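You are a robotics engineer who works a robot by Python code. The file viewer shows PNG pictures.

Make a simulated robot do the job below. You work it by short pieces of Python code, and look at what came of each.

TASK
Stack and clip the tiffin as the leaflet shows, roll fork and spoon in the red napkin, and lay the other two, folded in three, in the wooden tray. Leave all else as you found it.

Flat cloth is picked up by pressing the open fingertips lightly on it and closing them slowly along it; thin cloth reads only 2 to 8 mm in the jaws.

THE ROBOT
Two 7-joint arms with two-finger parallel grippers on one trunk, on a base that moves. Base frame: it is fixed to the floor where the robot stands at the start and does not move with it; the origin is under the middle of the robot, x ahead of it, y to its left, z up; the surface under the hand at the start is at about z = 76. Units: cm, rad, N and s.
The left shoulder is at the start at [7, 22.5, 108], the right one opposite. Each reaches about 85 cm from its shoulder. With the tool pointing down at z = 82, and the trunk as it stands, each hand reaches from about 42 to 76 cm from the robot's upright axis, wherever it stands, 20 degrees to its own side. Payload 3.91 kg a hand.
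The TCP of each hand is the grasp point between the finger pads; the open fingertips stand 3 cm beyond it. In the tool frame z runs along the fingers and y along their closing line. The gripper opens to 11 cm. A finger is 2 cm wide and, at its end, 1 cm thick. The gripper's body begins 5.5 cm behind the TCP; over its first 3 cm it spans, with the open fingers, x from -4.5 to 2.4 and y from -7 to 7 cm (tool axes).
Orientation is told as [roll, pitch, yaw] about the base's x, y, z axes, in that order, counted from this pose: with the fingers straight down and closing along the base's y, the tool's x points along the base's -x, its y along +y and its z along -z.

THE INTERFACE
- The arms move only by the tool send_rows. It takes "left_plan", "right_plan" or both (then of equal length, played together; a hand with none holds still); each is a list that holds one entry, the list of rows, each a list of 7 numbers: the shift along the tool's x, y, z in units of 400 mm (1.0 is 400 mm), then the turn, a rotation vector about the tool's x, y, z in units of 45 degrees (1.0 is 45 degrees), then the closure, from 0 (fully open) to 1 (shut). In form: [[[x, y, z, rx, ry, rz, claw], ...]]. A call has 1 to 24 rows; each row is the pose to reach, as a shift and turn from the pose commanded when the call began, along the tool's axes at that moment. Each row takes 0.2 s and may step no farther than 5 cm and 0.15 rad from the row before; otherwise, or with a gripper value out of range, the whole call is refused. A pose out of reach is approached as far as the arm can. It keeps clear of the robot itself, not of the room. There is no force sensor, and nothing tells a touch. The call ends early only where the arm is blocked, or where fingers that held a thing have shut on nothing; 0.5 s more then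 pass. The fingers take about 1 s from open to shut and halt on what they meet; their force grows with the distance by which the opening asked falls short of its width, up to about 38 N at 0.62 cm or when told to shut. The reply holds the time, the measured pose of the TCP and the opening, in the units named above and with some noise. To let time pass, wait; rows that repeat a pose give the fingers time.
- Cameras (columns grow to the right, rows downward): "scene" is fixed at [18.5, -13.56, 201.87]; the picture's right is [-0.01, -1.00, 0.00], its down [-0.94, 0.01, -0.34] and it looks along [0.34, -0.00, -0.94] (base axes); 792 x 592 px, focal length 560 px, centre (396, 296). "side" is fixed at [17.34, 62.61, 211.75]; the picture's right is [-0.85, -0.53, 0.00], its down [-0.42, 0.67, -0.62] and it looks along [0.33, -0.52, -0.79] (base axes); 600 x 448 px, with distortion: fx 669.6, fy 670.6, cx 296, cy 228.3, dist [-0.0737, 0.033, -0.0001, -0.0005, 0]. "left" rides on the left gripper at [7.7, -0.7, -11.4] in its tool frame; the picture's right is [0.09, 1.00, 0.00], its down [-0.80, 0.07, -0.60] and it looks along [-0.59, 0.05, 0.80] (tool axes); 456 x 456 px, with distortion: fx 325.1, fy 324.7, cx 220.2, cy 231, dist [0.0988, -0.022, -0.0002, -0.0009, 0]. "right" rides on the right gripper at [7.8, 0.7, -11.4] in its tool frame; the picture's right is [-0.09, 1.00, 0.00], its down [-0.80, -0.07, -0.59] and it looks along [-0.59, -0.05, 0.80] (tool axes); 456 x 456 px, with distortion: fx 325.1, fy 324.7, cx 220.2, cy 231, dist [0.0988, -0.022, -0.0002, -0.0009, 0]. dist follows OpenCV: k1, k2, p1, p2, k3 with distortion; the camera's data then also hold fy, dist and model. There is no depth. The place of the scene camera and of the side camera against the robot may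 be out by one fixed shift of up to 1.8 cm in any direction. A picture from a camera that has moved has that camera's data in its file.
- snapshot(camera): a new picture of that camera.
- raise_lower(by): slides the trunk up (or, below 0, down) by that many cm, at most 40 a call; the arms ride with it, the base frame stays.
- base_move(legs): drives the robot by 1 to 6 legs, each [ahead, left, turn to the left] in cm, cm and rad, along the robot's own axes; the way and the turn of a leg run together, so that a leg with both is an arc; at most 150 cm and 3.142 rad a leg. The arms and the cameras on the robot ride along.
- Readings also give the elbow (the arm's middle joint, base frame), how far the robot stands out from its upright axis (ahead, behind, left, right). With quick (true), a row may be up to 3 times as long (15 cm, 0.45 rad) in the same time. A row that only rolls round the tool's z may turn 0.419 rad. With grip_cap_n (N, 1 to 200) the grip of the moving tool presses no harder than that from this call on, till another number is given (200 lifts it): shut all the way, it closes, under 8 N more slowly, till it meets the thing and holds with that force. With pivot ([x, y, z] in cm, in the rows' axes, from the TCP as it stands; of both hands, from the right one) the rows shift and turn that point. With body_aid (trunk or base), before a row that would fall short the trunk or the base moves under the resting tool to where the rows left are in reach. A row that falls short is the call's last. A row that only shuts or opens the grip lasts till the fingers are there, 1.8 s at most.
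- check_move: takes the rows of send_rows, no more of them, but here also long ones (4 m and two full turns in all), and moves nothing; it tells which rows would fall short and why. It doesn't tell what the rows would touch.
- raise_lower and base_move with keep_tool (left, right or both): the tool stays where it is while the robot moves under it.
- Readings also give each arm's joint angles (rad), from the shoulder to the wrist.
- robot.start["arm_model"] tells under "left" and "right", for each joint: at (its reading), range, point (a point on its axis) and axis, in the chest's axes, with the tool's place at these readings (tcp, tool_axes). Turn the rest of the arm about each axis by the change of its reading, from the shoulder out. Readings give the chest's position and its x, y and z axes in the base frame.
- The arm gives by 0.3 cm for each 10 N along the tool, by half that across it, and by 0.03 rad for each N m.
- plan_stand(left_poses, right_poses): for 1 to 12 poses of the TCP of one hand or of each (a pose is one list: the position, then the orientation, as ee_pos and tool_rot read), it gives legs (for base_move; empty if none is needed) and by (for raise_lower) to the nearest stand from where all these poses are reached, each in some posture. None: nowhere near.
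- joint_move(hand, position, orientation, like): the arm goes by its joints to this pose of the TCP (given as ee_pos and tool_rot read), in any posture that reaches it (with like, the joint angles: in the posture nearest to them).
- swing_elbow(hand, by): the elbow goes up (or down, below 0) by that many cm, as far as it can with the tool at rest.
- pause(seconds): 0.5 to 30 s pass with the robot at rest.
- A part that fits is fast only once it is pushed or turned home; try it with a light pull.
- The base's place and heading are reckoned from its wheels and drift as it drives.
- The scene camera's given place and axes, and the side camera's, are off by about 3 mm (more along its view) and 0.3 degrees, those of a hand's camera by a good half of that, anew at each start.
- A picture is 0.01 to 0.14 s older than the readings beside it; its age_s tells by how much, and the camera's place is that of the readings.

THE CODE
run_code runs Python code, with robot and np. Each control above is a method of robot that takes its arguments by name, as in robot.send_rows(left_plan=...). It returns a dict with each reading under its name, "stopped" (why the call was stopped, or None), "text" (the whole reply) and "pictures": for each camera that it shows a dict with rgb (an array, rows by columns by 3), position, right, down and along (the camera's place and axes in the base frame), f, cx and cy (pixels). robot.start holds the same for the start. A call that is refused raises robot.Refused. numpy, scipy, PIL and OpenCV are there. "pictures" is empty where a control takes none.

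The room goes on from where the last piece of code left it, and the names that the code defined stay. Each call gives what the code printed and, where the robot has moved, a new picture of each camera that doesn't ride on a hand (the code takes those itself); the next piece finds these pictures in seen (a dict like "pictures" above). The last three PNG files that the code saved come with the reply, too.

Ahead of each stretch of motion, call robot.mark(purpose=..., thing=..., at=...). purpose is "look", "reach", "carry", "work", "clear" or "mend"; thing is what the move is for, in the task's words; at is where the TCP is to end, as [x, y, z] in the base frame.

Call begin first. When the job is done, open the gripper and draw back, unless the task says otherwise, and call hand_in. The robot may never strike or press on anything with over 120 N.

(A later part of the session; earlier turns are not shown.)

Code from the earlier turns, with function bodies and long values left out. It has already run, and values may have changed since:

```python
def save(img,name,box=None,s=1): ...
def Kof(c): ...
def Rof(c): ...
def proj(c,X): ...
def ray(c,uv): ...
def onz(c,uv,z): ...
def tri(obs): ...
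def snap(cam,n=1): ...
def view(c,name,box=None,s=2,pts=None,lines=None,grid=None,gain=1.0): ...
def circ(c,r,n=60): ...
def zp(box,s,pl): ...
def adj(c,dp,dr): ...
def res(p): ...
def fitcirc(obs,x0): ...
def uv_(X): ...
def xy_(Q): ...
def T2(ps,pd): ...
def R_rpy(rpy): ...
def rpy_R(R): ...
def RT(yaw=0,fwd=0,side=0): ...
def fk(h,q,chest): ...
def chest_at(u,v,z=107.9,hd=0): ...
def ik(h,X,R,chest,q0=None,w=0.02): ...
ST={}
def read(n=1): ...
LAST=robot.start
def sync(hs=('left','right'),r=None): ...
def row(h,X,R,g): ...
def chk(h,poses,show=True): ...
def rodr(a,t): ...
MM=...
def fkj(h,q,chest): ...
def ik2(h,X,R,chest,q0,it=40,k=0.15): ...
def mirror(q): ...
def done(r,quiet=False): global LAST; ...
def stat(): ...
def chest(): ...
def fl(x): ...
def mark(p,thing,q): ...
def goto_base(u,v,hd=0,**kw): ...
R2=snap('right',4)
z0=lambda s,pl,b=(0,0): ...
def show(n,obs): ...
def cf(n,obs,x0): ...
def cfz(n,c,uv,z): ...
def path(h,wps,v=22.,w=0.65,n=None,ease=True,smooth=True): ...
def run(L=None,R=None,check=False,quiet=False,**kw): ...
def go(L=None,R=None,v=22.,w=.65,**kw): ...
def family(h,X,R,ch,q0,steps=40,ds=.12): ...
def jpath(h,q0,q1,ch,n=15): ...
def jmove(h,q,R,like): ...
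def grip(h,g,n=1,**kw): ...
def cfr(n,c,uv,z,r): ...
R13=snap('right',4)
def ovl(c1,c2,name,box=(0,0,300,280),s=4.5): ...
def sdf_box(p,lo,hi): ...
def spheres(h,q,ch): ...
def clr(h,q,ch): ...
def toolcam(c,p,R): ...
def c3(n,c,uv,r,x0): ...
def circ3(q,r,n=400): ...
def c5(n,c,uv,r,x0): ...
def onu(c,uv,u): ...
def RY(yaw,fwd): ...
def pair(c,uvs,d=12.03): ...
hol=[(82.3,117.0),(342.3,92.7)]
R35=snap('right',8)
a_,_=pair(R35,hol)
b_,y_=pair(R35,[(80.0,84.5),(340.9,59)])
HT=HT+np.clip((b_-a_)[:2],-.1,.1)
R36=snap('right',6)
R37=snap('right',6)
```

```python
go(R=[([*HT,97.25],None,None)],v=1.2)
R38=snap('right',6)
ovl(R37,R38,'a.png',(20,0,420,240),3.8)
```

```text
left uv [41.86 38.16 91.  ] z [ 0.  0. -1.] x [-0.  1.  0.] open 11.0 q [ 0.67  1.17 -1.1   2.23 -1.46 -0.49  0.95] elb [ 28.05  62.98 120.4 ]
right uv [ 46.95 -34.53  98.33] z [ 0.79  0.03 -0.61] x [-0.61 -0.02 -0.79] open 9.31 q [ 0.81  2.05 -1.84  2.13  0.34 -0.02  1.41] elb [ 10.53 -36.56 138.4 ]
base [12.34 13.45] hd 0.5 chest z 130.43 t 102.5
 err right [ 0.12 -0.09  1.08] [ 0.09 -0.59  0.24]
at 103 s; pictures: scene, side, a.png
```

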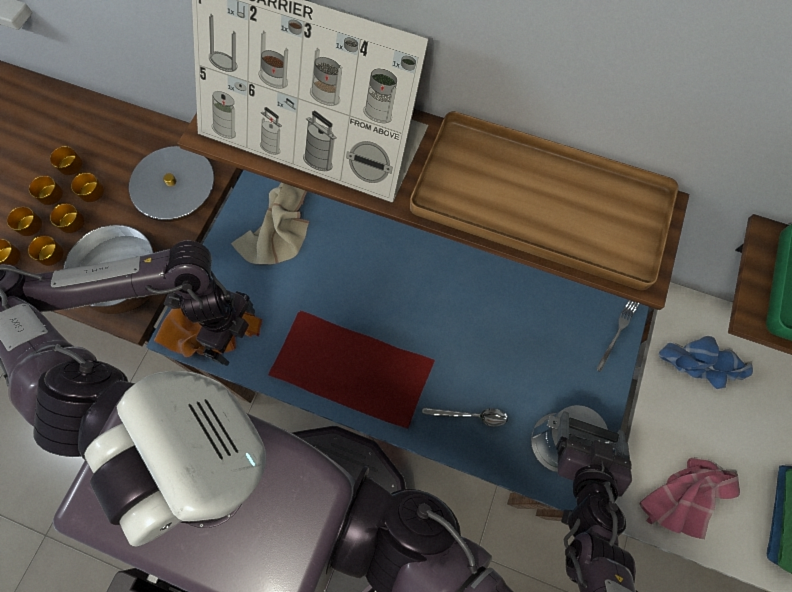

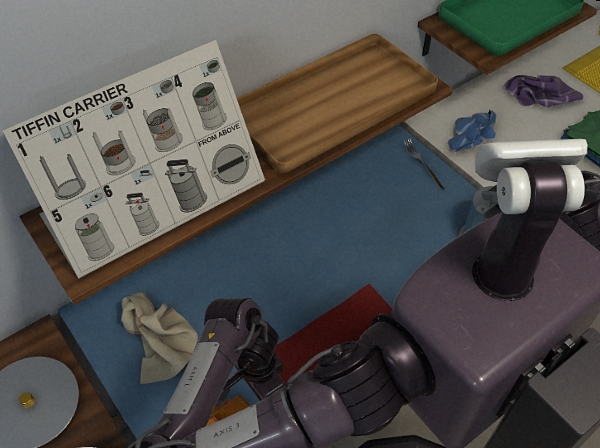

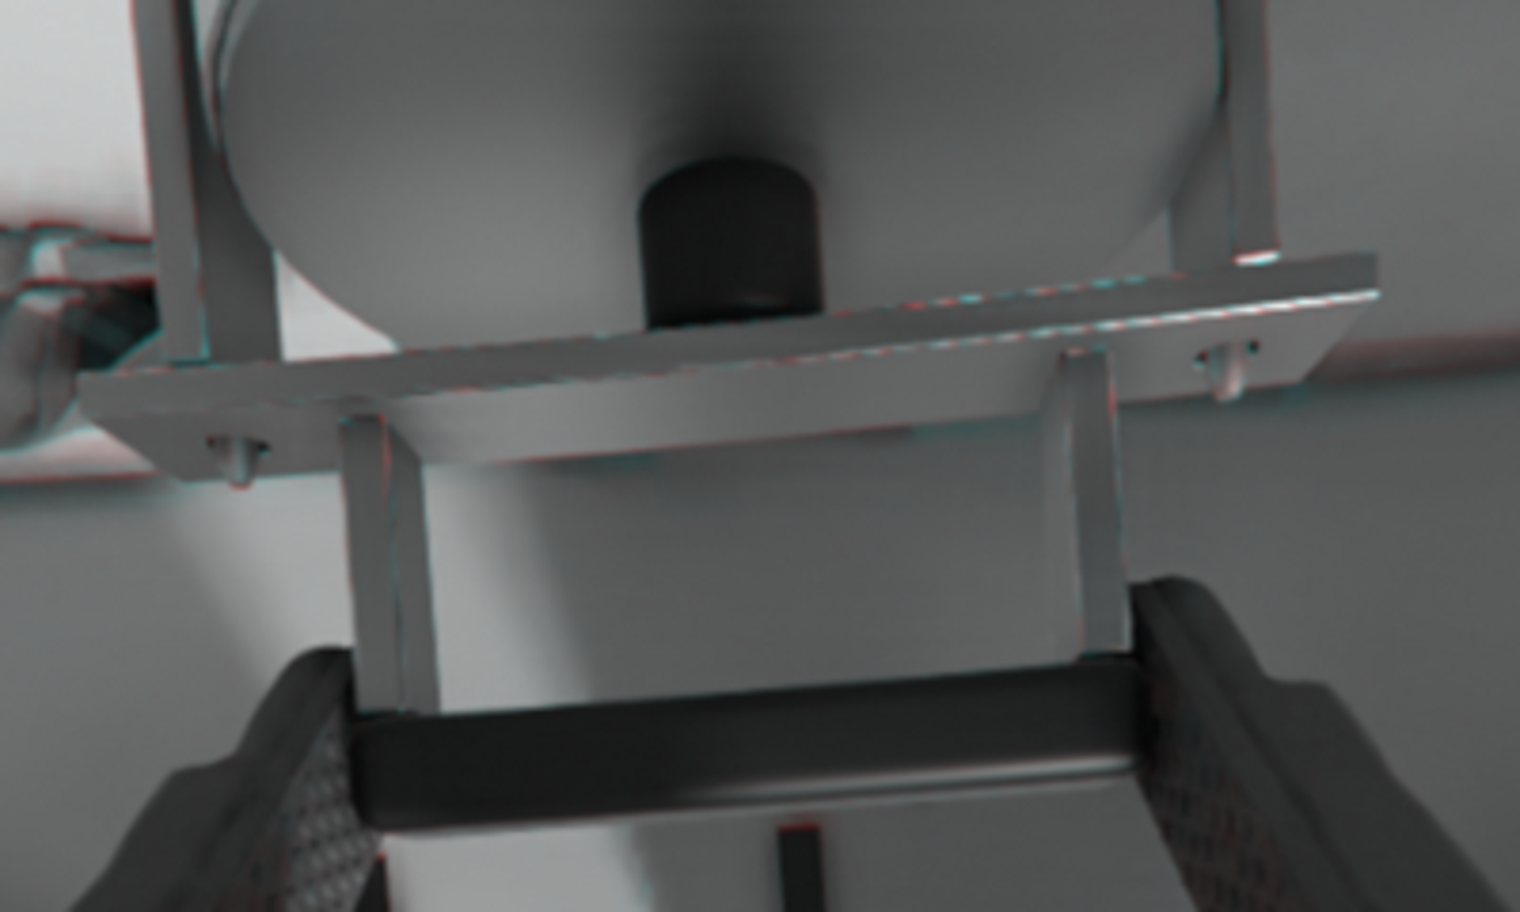

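```python
go(R=[([*HT,99.2],None,None)],v=2.5)
R39=snap('right',6)
ovl(R37,R39,'a.png',(20,0,420,240),3.8)
```

```text
left uv [41.98 37.97 91.07] z [-0.  0. -1.] x [-0.  1.  0.] open 11.0 q [ 0.67  1.17 -1.1   2.24 -1.46 -0.49  0.95] elb [ 27.93  63.03 120.5 ]
right uv [ 47.07 -34.53  98.94] z [ 0.78  0.03 -0.62] x [-0.62 -0.02 -0.78] open 9.31 q [ 0.8   2.08 -1.8   2.16  0.3  -0.02  1.42] elb [  9.91 -36.05 139.1 ]
base [12.35 13.45] hd 0.6 chest z 130.39 t 103.9
 err right [ 0.23 -0.09 -0.26] [0.16 0.5  0.26]
at 104 s; pictures: scene, side, a.png
```

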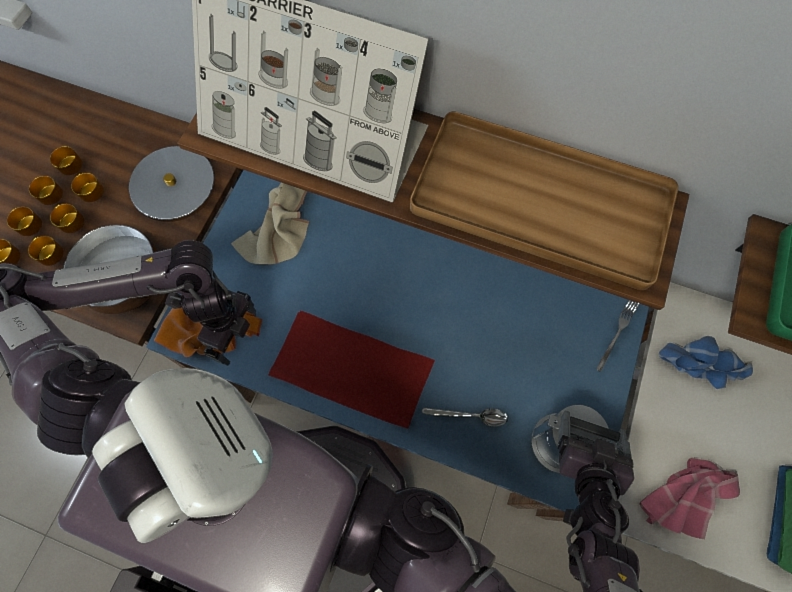

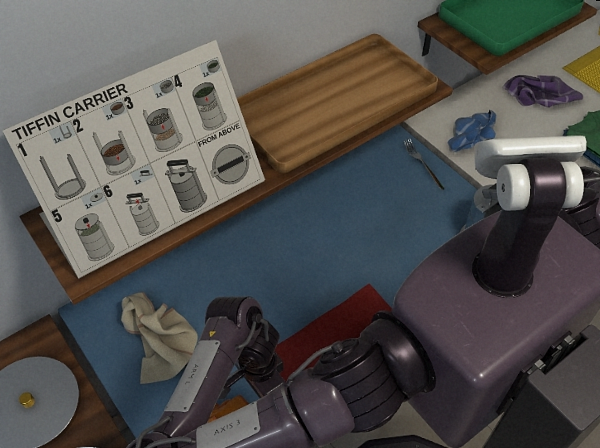

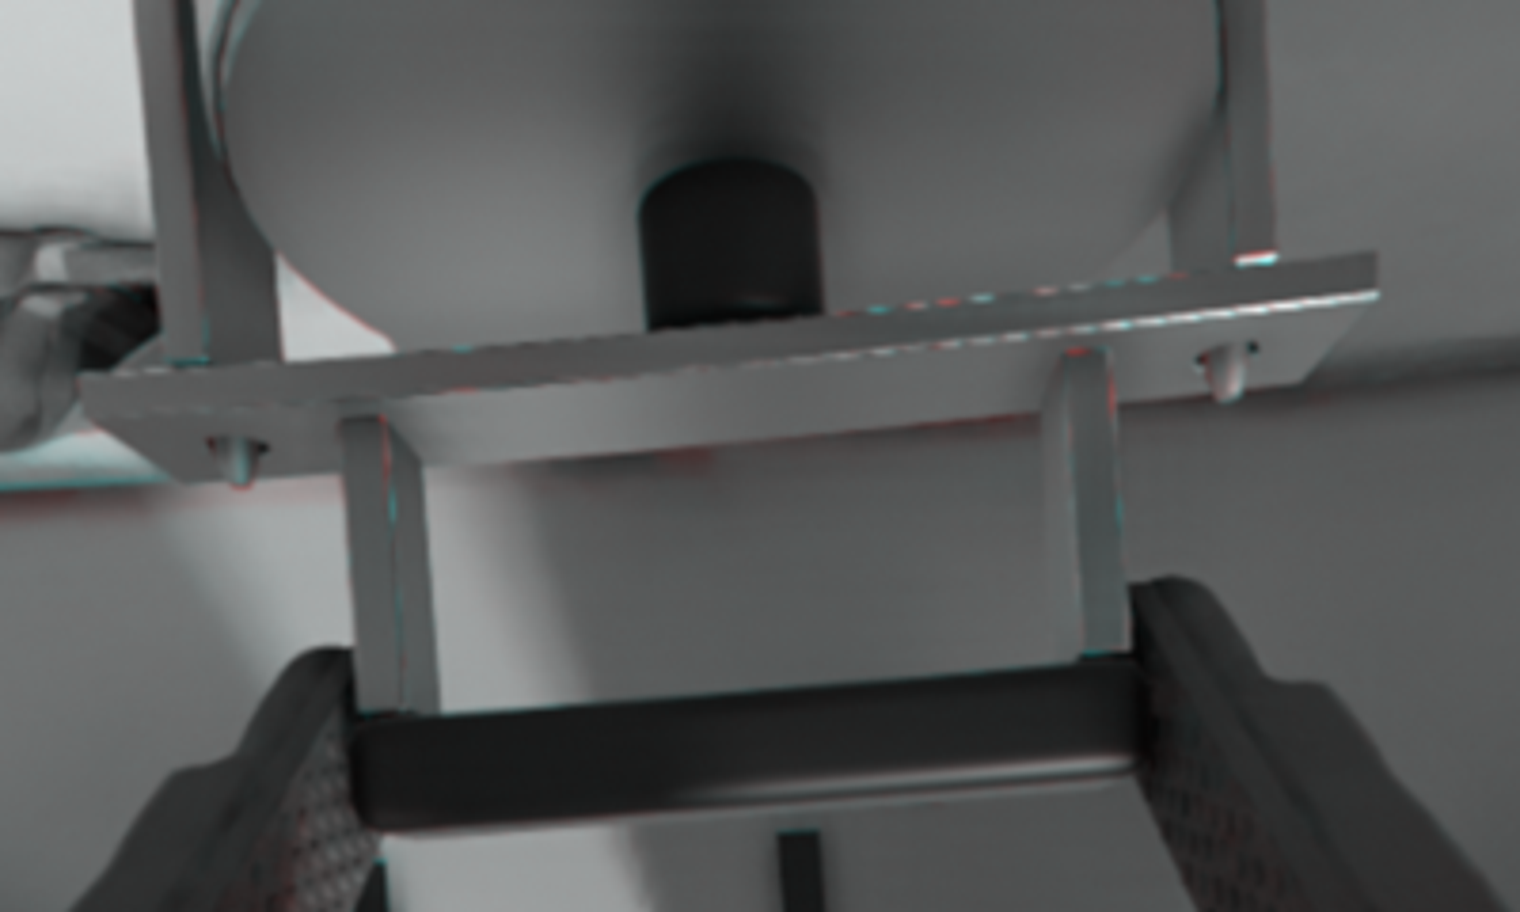

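```python
go(R=[([*HT,98.35],None,None)],v=2,quiet=True)
mark('clear','tiffin handle',[42.5,-34,103])
grip('right',11,quiet=True)
go(R=[([42.8,-34.3,102.5],None,None)],v=14,quiet=True)
R40=snap('right',4); view(R40,'a.png',(20,0,420,240),3)
sync(['right'])
SP=np.array([45.75,-12.2])
mark('reach','spoon',[*SP,78.9])
wp=[([43,-25,103.5],RY(-18,38),9),([44.5,-14,97],RY(-50,15),5),([*SP,86],RT(-73.3),3.5)]
r=go(R=wp,check=True)
if 'every' in r['text']:
    go(R=wp,w=.72)
    R41=snap('right',6); view(R41,'b.png',(60,0,400,280),4,grid=10,pts=xy_([[*SP,76.3]]))
```

```text
14 rows: right hand would fall short: row 3, 4, 5, 6, 7, 8, 9, 10, 11, 12, 13, 14 (row 3: joint 4 at its end (1 is at the shoulder); short by 1.7 cm and 0.07 rad; another posture of the arm reaches the last pose; with body_aid the robot looks for a place from which the rows are in reach)
at 107 s; pictures: scene, side, a.png
```

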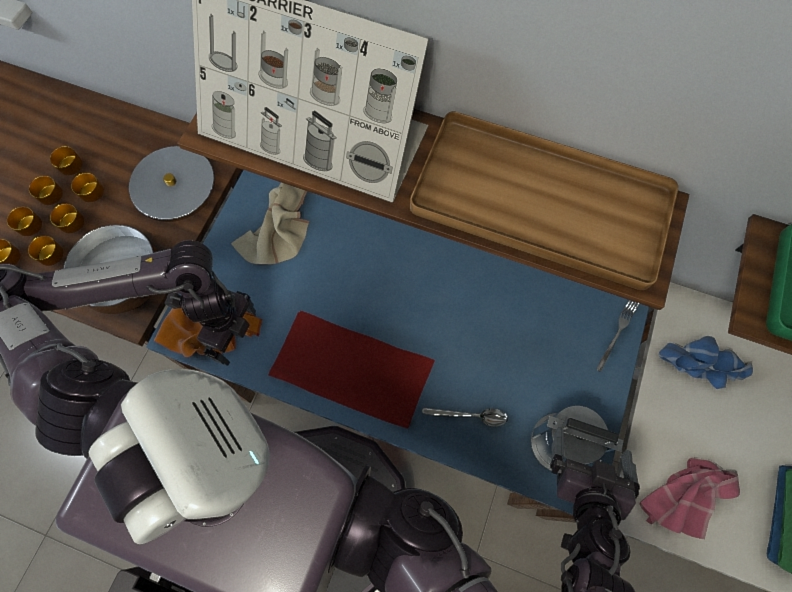

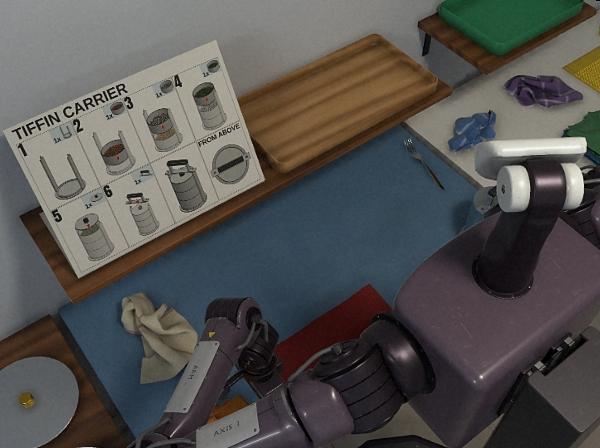

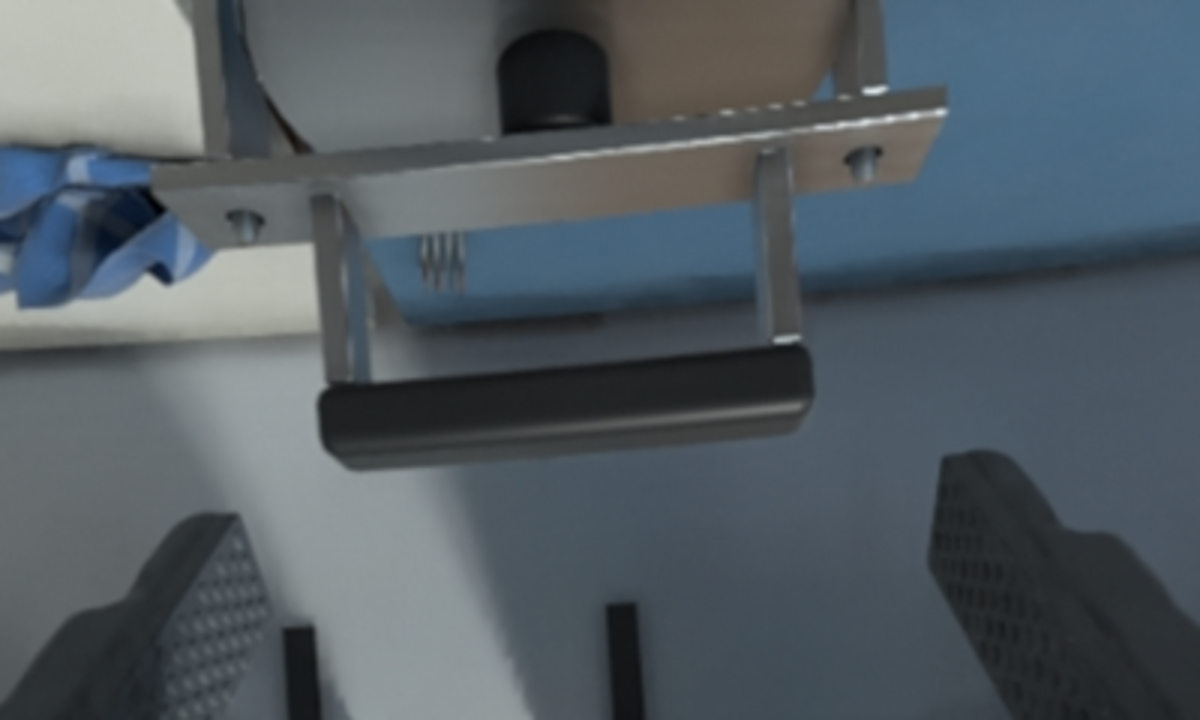

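```python
for wp in ([([48,-28,104],RY(-5,38),9),([51,-16,98],RY(-30,15),5),([*SP,86],RT(-73.3),3.5)],
           [([50,-29,104],RY(0,40),9),([54,-18,96],RY(-20,20),5),([48,-12.5,88],RY(-50,5),4),([*SP,85],RT(-73.3),3.5)]):
    r=go(R=wp,check=True)
    if 'every' in r['text']: break
if 'every' in r['text']:
    go(R=wp,w=.72)
    R41=snap('right',6); view(R41,'b.png',(60,0,400,280),4,grid=10,pts=xy_([[*SP,76.3]]))
```

```text
14 rows: right hand would fall short: row 8, 9, 10, 11, 12, 13, 14 (row 8: joint 5, 7 at its end (1 is at the shoulder); short by 1.6 cm and 0.105 rad; another posture of the arm reaches the last pose; with body_aid the robot looks for a place from which the rows are in reach)
15 rows: right hand would fall short: row 10, 11, 12, 13, 14, 15 (row 10: joint 5, 7 at its end (1 is at the shoulder); short by 1.8 cm and 0.087 rad; another posture of the arm reaches the last pose; with body_aid the robot looks for a place from which the rows are in reach)
at 107 s; pictures: scene, side
```

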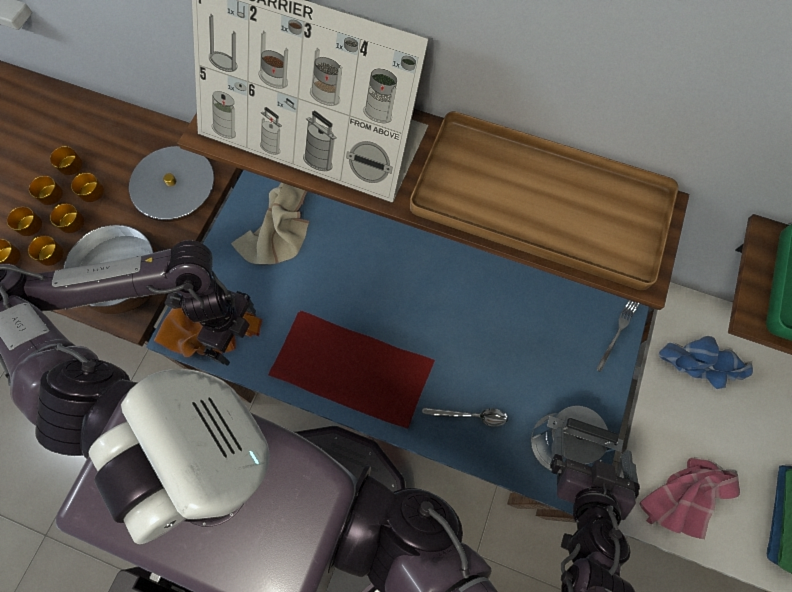

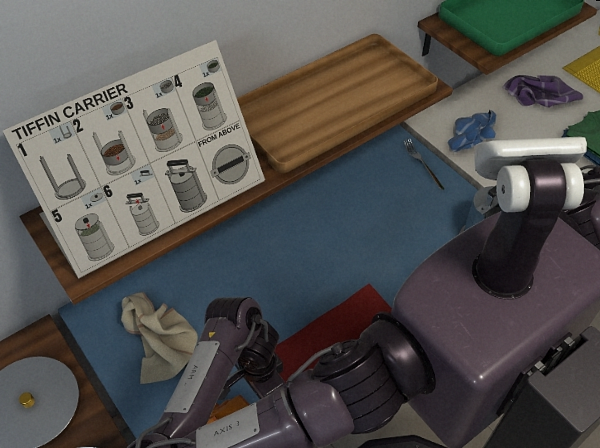

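```python
wp=[([46,-28,103.5],RY(0,47),8),([50,-15,98],RY(-12,35),3.5)]
r=go(R=wp,check=True)
assert 'every' in r['text']
go(R=wp)
ch=chest(); q0=np.array(LAST['right_joint angles'])
fam=family('right',xy_([*SP,86]),RT(-73.3),ch,np.array([0,.2,0,1.8,-.3,-1.5,1.5]))
for q1 in fam[::4]:
    jp=jpath('right',q0,q1,ch); tp=np.array([uv_(a[0]) for a in jp])
    print(q1,'elb',uv_(fkj('right',q1,ch)[2][3]),'min',tp.min(0),'max',tp.max(0),min(clr('right',q0+(q1-q0)*s,ch)[1] for s in np.linspace(0,1,9)))
```

```text
6 rows: every row is in reach
left uv [41.95 38.04 91.01] z [-0.  0. -1.] x [-0.  1.  0.] open 11.0 q [ 0.67  1.17 -1.1   2.24 -1.46 -0.49  0.95] elb [ 27.93  63.03 120.4 ]
right uv [ 49.96 -15.16  97.95] z [ 0.56 -0.12 -0.82] x [-0.8   0.17 -0.58] open 3.53 q [ 2.05  1.45 -2.58  2.45 -0.77 -0.89  2.44] elb [ 24.58 -38.54 131.1 ]
base [12.34 13.45] hd 0.6 chest z 130.37 t 113.0
 err right [-0.04 -0.16 -0.05] [-0.27 -0.13 -0.01]
[-0.19  0.42 -0.4   1.99  1.38 -1.88  0.41] elb [ 16.   -20.38 102.93] min [ 45.75 -14.99  86.  ] max [ 63.69  -0.09 106.3 ] 8.6
[-0.29  0.27 -0.23  2.04  1.02 -1.79  0.58] elb [ 13.01 -16.34 102.06] min [ 45.75 -14.99  86.  ] max [ 62.85   5.34 107.07] 8.6
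[-0.35  0.14 -0.09  2.07  0.64 -1.74  0.79] elb [ 11.02 -12.79 101.85] min [ 45.75 -14.99  86.  ] max [ 62.28   9.53 108.32] 8.6
[-0.38  0.02  0.04  2.09  0.25 -1.72  1.  ] elb [ 10.12  -9.53 101.85] min [ 45.75 -14.99  86.  ] max [ 62.27  12.42 109.74] 8.6
[-0.37 -0.09  0.17  2.09 -0.14 -1.71  1.23] elb [ 10.35  -6.43 101.86] min [ 45.75 -14.99  86.  ] max [ 62.66  14.18 111.76] 8.6
[-0.33 -0.2   0.31  2.08 -0.52 -1.73  1.45] elb [ 11.74  -3.49 101.84] min [ 45.75 -14.99  86.  ] max [ 63.69  14.91 114.3 ] 8.6
[-0.24 -0.31  0.46  2.05 -0.9  -1.77  1.66] elb [ 14.22  -0.63 101.95] min [ 45.75 -14.99  86.  ] max [ 65.16  14.65 117.58] 8.6
at 113 s; pictures: scene, side
```

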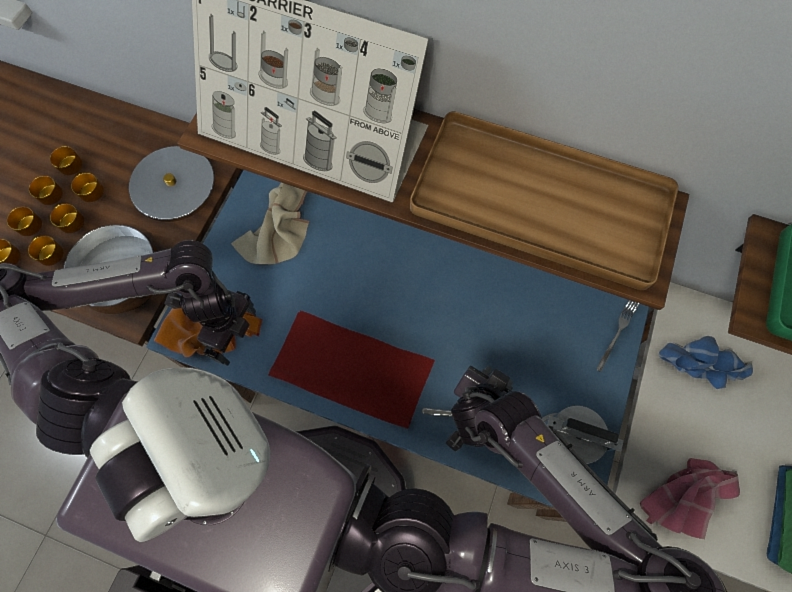

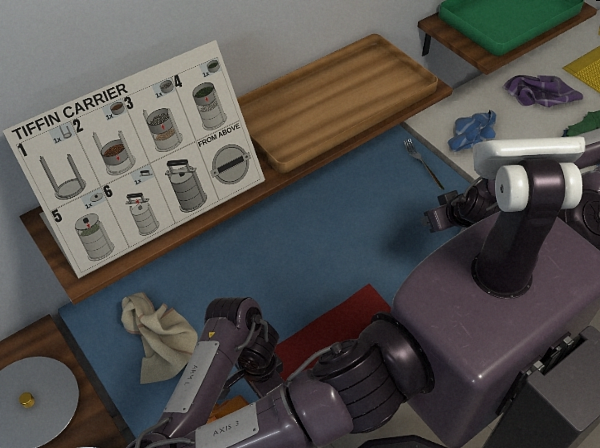

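```python
def ramp(h,X,R,ch,q0):
    m=MM[h]; q=np.clip(q0,m['lo']+.05,m['hi']-.05); q,e,mg,_=ik2(h,X,R,ch,q,it=14,k=.1); return family(h,X,R,ch,q,steps=80)
for q1 in ramp('right',ST['right']['p'],ST['right']['R'],ch,q0)[::4]:
    print(q1,uv_(fkj('right',q1,ch)[2][3]),clr('right',q1,ch)[1])
```

```text
[ 1.99  1.45 -2.51  2.44 -0.77 -0.87  2.43] [ 24.46 -38.36 130.93] 10.9
[ 1.66  1.49 -2.17  2.44 -0.79 -0.88  2.4 ] [ 23.62 -38.49 129.74] 10.9
[ 1.33  1.51 -1.83  2.44 -0.81 -0.89  2.39] [ 23.16 -38.53 129.08] 10.9
[ 0.99  1.51 -1.48  2.44 -0.82 -0.89  2.37] [ 22.81 -38.54 128.57] 10.9
[ 0.66  1.51 -1.14  2.44 -0.83 -0.9   2.36] [ 22.46 -38.54 128.06] 10.9
[ 0.32  1.5  -0.8   2.44 -0.84 -0.9   2.35] [ 22.03 -38.53 127.42] 10.9
[-0.01  1.46 -0.45  2.44 -0.87 -0.91  2.32] [ 21.3  -38.45 126.32] 10.9
[-0.31  1.35 -0.12  2.43 -0.93 -0.94  2.25] [ 19.35 -37.93 123.27] 10.9
[-0.43  1.04  0.1   2.43 -1.07 -1.01  2.05] [ 15.13 -34.78 116.05] 10.9
[-0.44  0.69  0.23  2.42 -1.19 -1.1   1.8 ] [ 11.62 -28.22 108.9 ] 10.9
[-0.43  0.36  0.34  2.41 -1.22 -1.2   1.49] [  9.64 -20.   104.33] 10.9
[-0.45  0.14  0.38  2.43 -1.05 -1.25  1.12] [  8.14 -13.62 102.99] 10.9
[-0.5   0.02  0.35  2.44 -0.76 -1.27  0.77] [  6.64 -10.08 103.25] 10.9
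[-0.54 -0.04  0.28  2.45 -0.43 -1.28  0.43] [  5.53  -8.06 103.77] 10.9
[-0.56 -0.08  0.19  2.46 -0.09 -1.28  0.11] [  5.09  -6.82 104.06] 10.9
[-0.55 -0.11  0.1   2.46  0.26 -1.28 -0.21] [  5.49  -5.85 103.94] 10.9
[-0.5  -0.14  0.02  2.45  0.6  -1.28 -0.53] [  6.79  -4.68 103.44] 10.9
[-0.43 -0.21 -0.02  2.43  0.91 -1.26 -0.88] [  9.01  -2.67 102.88] 10.9
[-0.33 -0.34  0.01  2.42  1.15 -1.23 -1.25] [ 12.17   1.31 103.04] 10.9
at 113 s; pictures: none, as the robot has not moved
```

```python
done(robot.swing_elbow(hand='right',by=-27.0)); sync(['right'])
wp=[([*SP,86],RT(-73.3),3.5)]
r=go(R=wp,check=True)
if 'every' in r['text']:
    go(R=wp,w=.72)
    R41=snap('right',6); view(R41,'b.png',(60,0,400,280),4,grid=10,pts=xy_([[*SP,76.3]]))
```

```text
left uv [41.97 38.05 91.01] z [-0.  0. -1.] x [-0.  1.  0.] open 11.0 q [ 0.67  1.17 -1.1   2.24 -1.46 -0.49  0.95] elb [ 27.93  63.03 120.4 ]
right uv [ 49.97 -15.14  98.01] z [ 0.56 -0.12 -0.82] x [-0.8   0.17 -0.58] open 3.53 q [ 0.01  1.47 -0.48  2.45 -0.86 -0.92  2.33] elb [ 21.33 -38.72 126.5 ]
base [12.34 13.45] hd 0.5 chest z 130.38 t 116.5
11 rows: every row is in reach
left uv [41.96 38.14 90.97] z [-0.  0. -1.] x [-0.  1.  0.] open 11.0 q [ 0.66  1.17 -1.1   2.24 -1.46 -0.49  0.95] elb [ 27.93  63.03 120.5 ]
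right uv [ 45.78 -12.26  85.99] z [ 0.  0. -1.] x [-0.29  0.96  0.  ] open 3.53 q [-0.37 -0.12  0.21  2.1  -0.24 -1.72  1.28] elb [ 10.4   -5.86 101.9 ]
base [12.34 13.45] hd 0.5 chest z 130.44 t 122.7
 err right [ 0.03 -0.06 -0.01] [-0.   -0.    0.04]
at 123 s; pictures: scene, side, b.png
```

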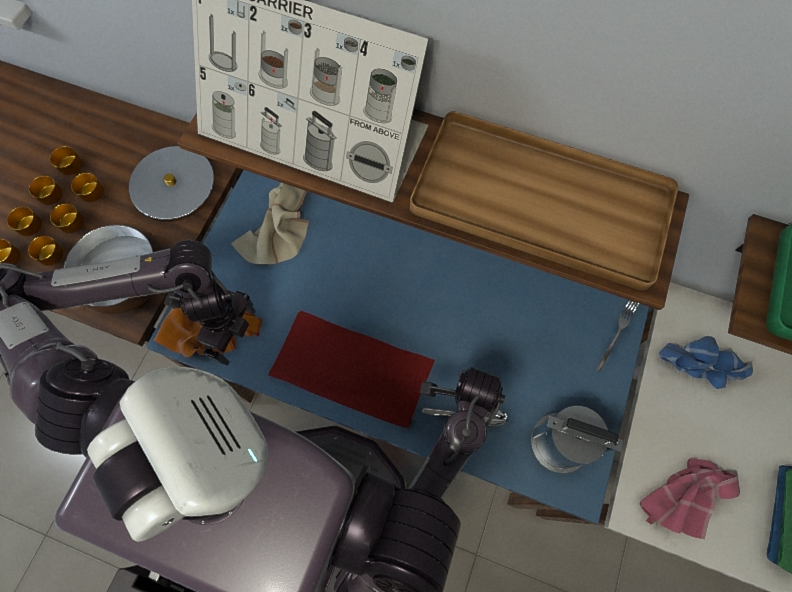

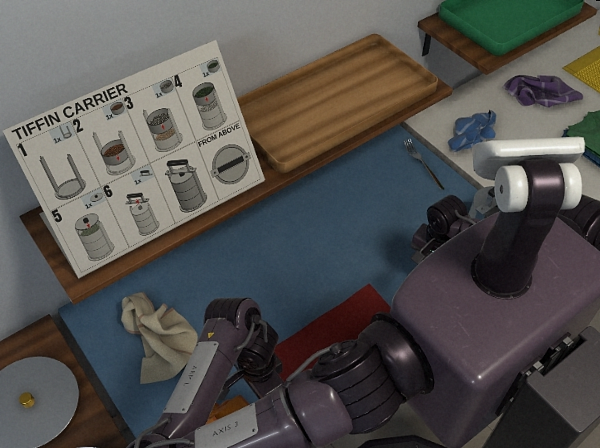

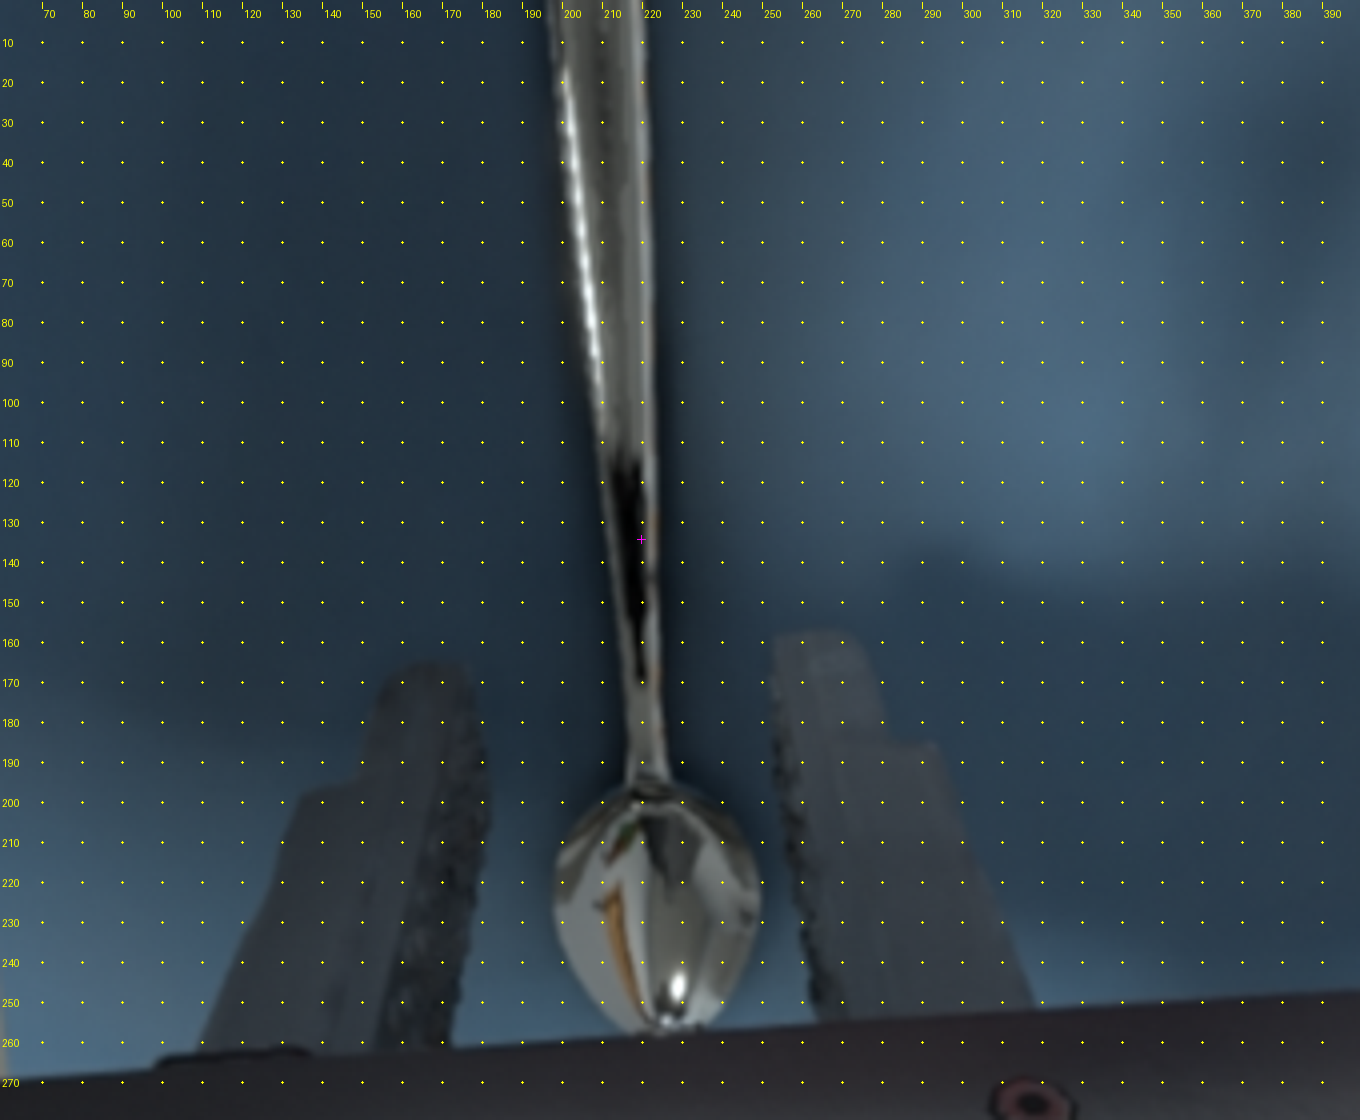

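```python
for z in (76.2,76.8): print(z,uv_(onz(R41,[(208,0),(215.5,100),(218,140),(221.5,193),(226,258),(198,224),(249.5,222)],z))[:,:2].round(2).tolist())
show('neck',[(R41,(221.5,194)),(R13,(423.5,166))])
show('neck',[(R41,(221.5,194)),(R2,(342.5,11.5))])
G=np.array([45.72,-12.6,78.85])
go(R=[(G+[0,0,1],None,3.0),(G,None,None)],v=8)
R42=snap('right',4)
grip('right',0)
R43=snap('right',4)
save(np.hstack([R42['rgb'][:280,100:340],R43['rgb'][:280,100:340]]),'a.png',None,3.3)
```

```text
76.2 [[43.75, -5.53], [45.06, -10.2], [45.72, -12.64], [46.78, -16.56], [48.5, -22.81], [45.52, -19.73], [49.52, -18.7]]
76.8 [[43.76, -5.51], [45.04, -10.04], [45.68, -12.41], [46.71, -16.23], [48.38, -22.3], [45.49, -19.31], [49.37, -18.31]]
neck [ 46.75 -16.03  77.24] [array([ 1.2, -0.2]), array([ 1.3, -0.8])]
neck [ 46.81 -16.39  76.66] [array([0.9, 0.2]), array([ 0. , -0.5])]
left uv [41.93 38.16 90.97] z [ 0.  0. -1.] x [-0.  1.  0.] open 11.0 q [ 0.66  1.17 -1.1   2.24 -1.46 -0.49  0.95] elb [ 27.93  63.03 120.5 ]
right uv [ 45.8  -12.62  79.  ] z [-0. -0. -1.] x [-0.29  0.96  0.  ] open 2.92 q [-0.37 -0.06  0.18  1.9  -0.21 -1.52  1.3 ] elb [ 10.28  -7.51 101.8 ]
base [12.34 13.45] hd 0.5 chest z 130.45 t 124.4
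 err right [ 0.08 -0.02  0.15] [-0.03  0.11  0.04]
left uv [41.96 38.15 90.97] z [ 0.  0. -1.] x [-0.  1.  0.] open 11.0 q [ 0.66  1.17 -1.1   2.24 -1.46 -0.49  0.95] elb [ 27.93  63.03 120.5 ]
right uv [ 45.82 -12.59  79.01] z [-0. -0. -1.] x [-0.29  0.96  0.  ] open 0.65 q [-0.37 -0.06  0.18  1.9  -0.21 -1.52  1.3 ] elb [ 10.28  -7.51 101.8 ]
base [12.34 13.45] hd 0.6 chest z 130.44 t 125.4
 err right [0.1  0.01 0.16] [-0.03  0.11  0.04]
at 125 s; pictures: scene, side, a.png
```

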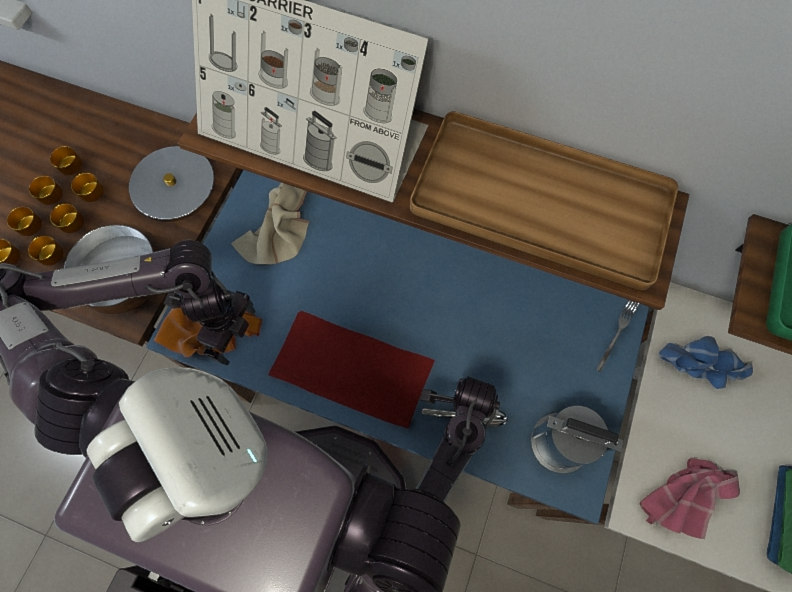

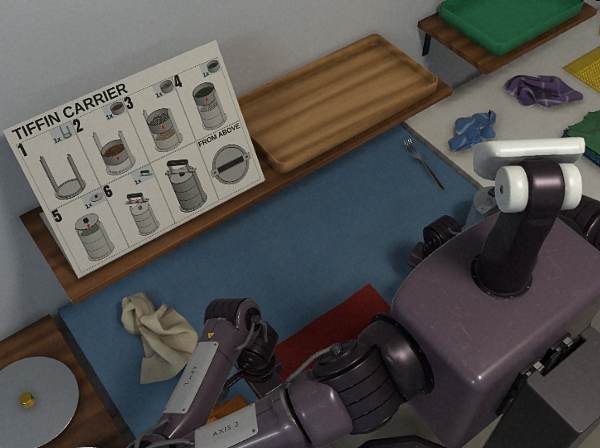

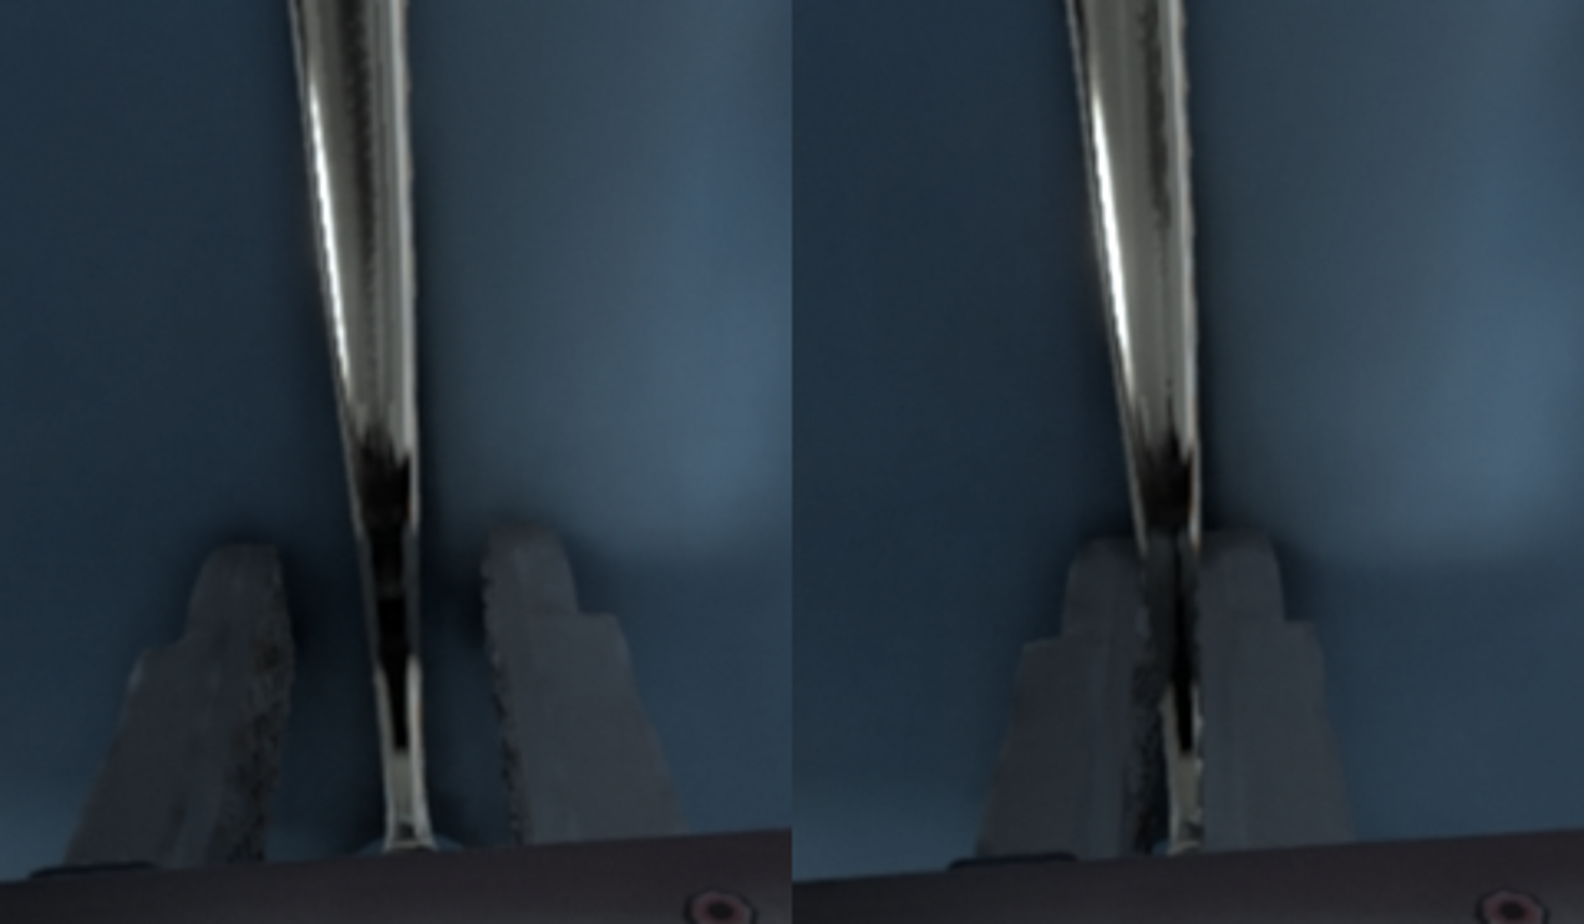

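```python
PS=np.array([46.6,5.6,79.5])
wp=[(G+[0,.5,3],None,None),([46.3,-3,84],RT(-35),None),(PS+[0,-.3,3],RT(.3),None),(PS+[0,0,1.2],None,None)]
r=go(R=wp,check=True)
assert 'every' in r['text']
mark('carry','spoon',PS)
go(R=wp,v=16,w=.7)
R44=snap('right',4); S44=snap('scene',4)
view(R44,'a.png',(0,0,456,280),3,grid=20); view(S44,'b.png',(250,270,520,470),5)
```

```text
12 rows: every row is in reach
left uv [41.98 38.12 90.98] z [-0.  0. -1.] x [-0.  1.  0.] open 11.0 q [ 0.67  1.17 -1.1   2.24 -1.46 -0.49  0.96] elb [ 28.02  63.07 120.4 ]
right uv [46.65  5.58 80.64] z [-0. -0. -1.] x [-1.   -0.01  0.  ] open 0.65 q [-0.21  0.05 -0.32  1.81 -0.62 -1.61  0.94] elb [ 15.1   -9.73 100.7 ]
base [12.34 13.45] hd 0.5 chest z 130.39 t 128.2
 err right [ 0.05 -0.02 -0.06] [-0.17  0.23  0.12]
at 128 s; pictures: scene, side, a.png, b.png
```

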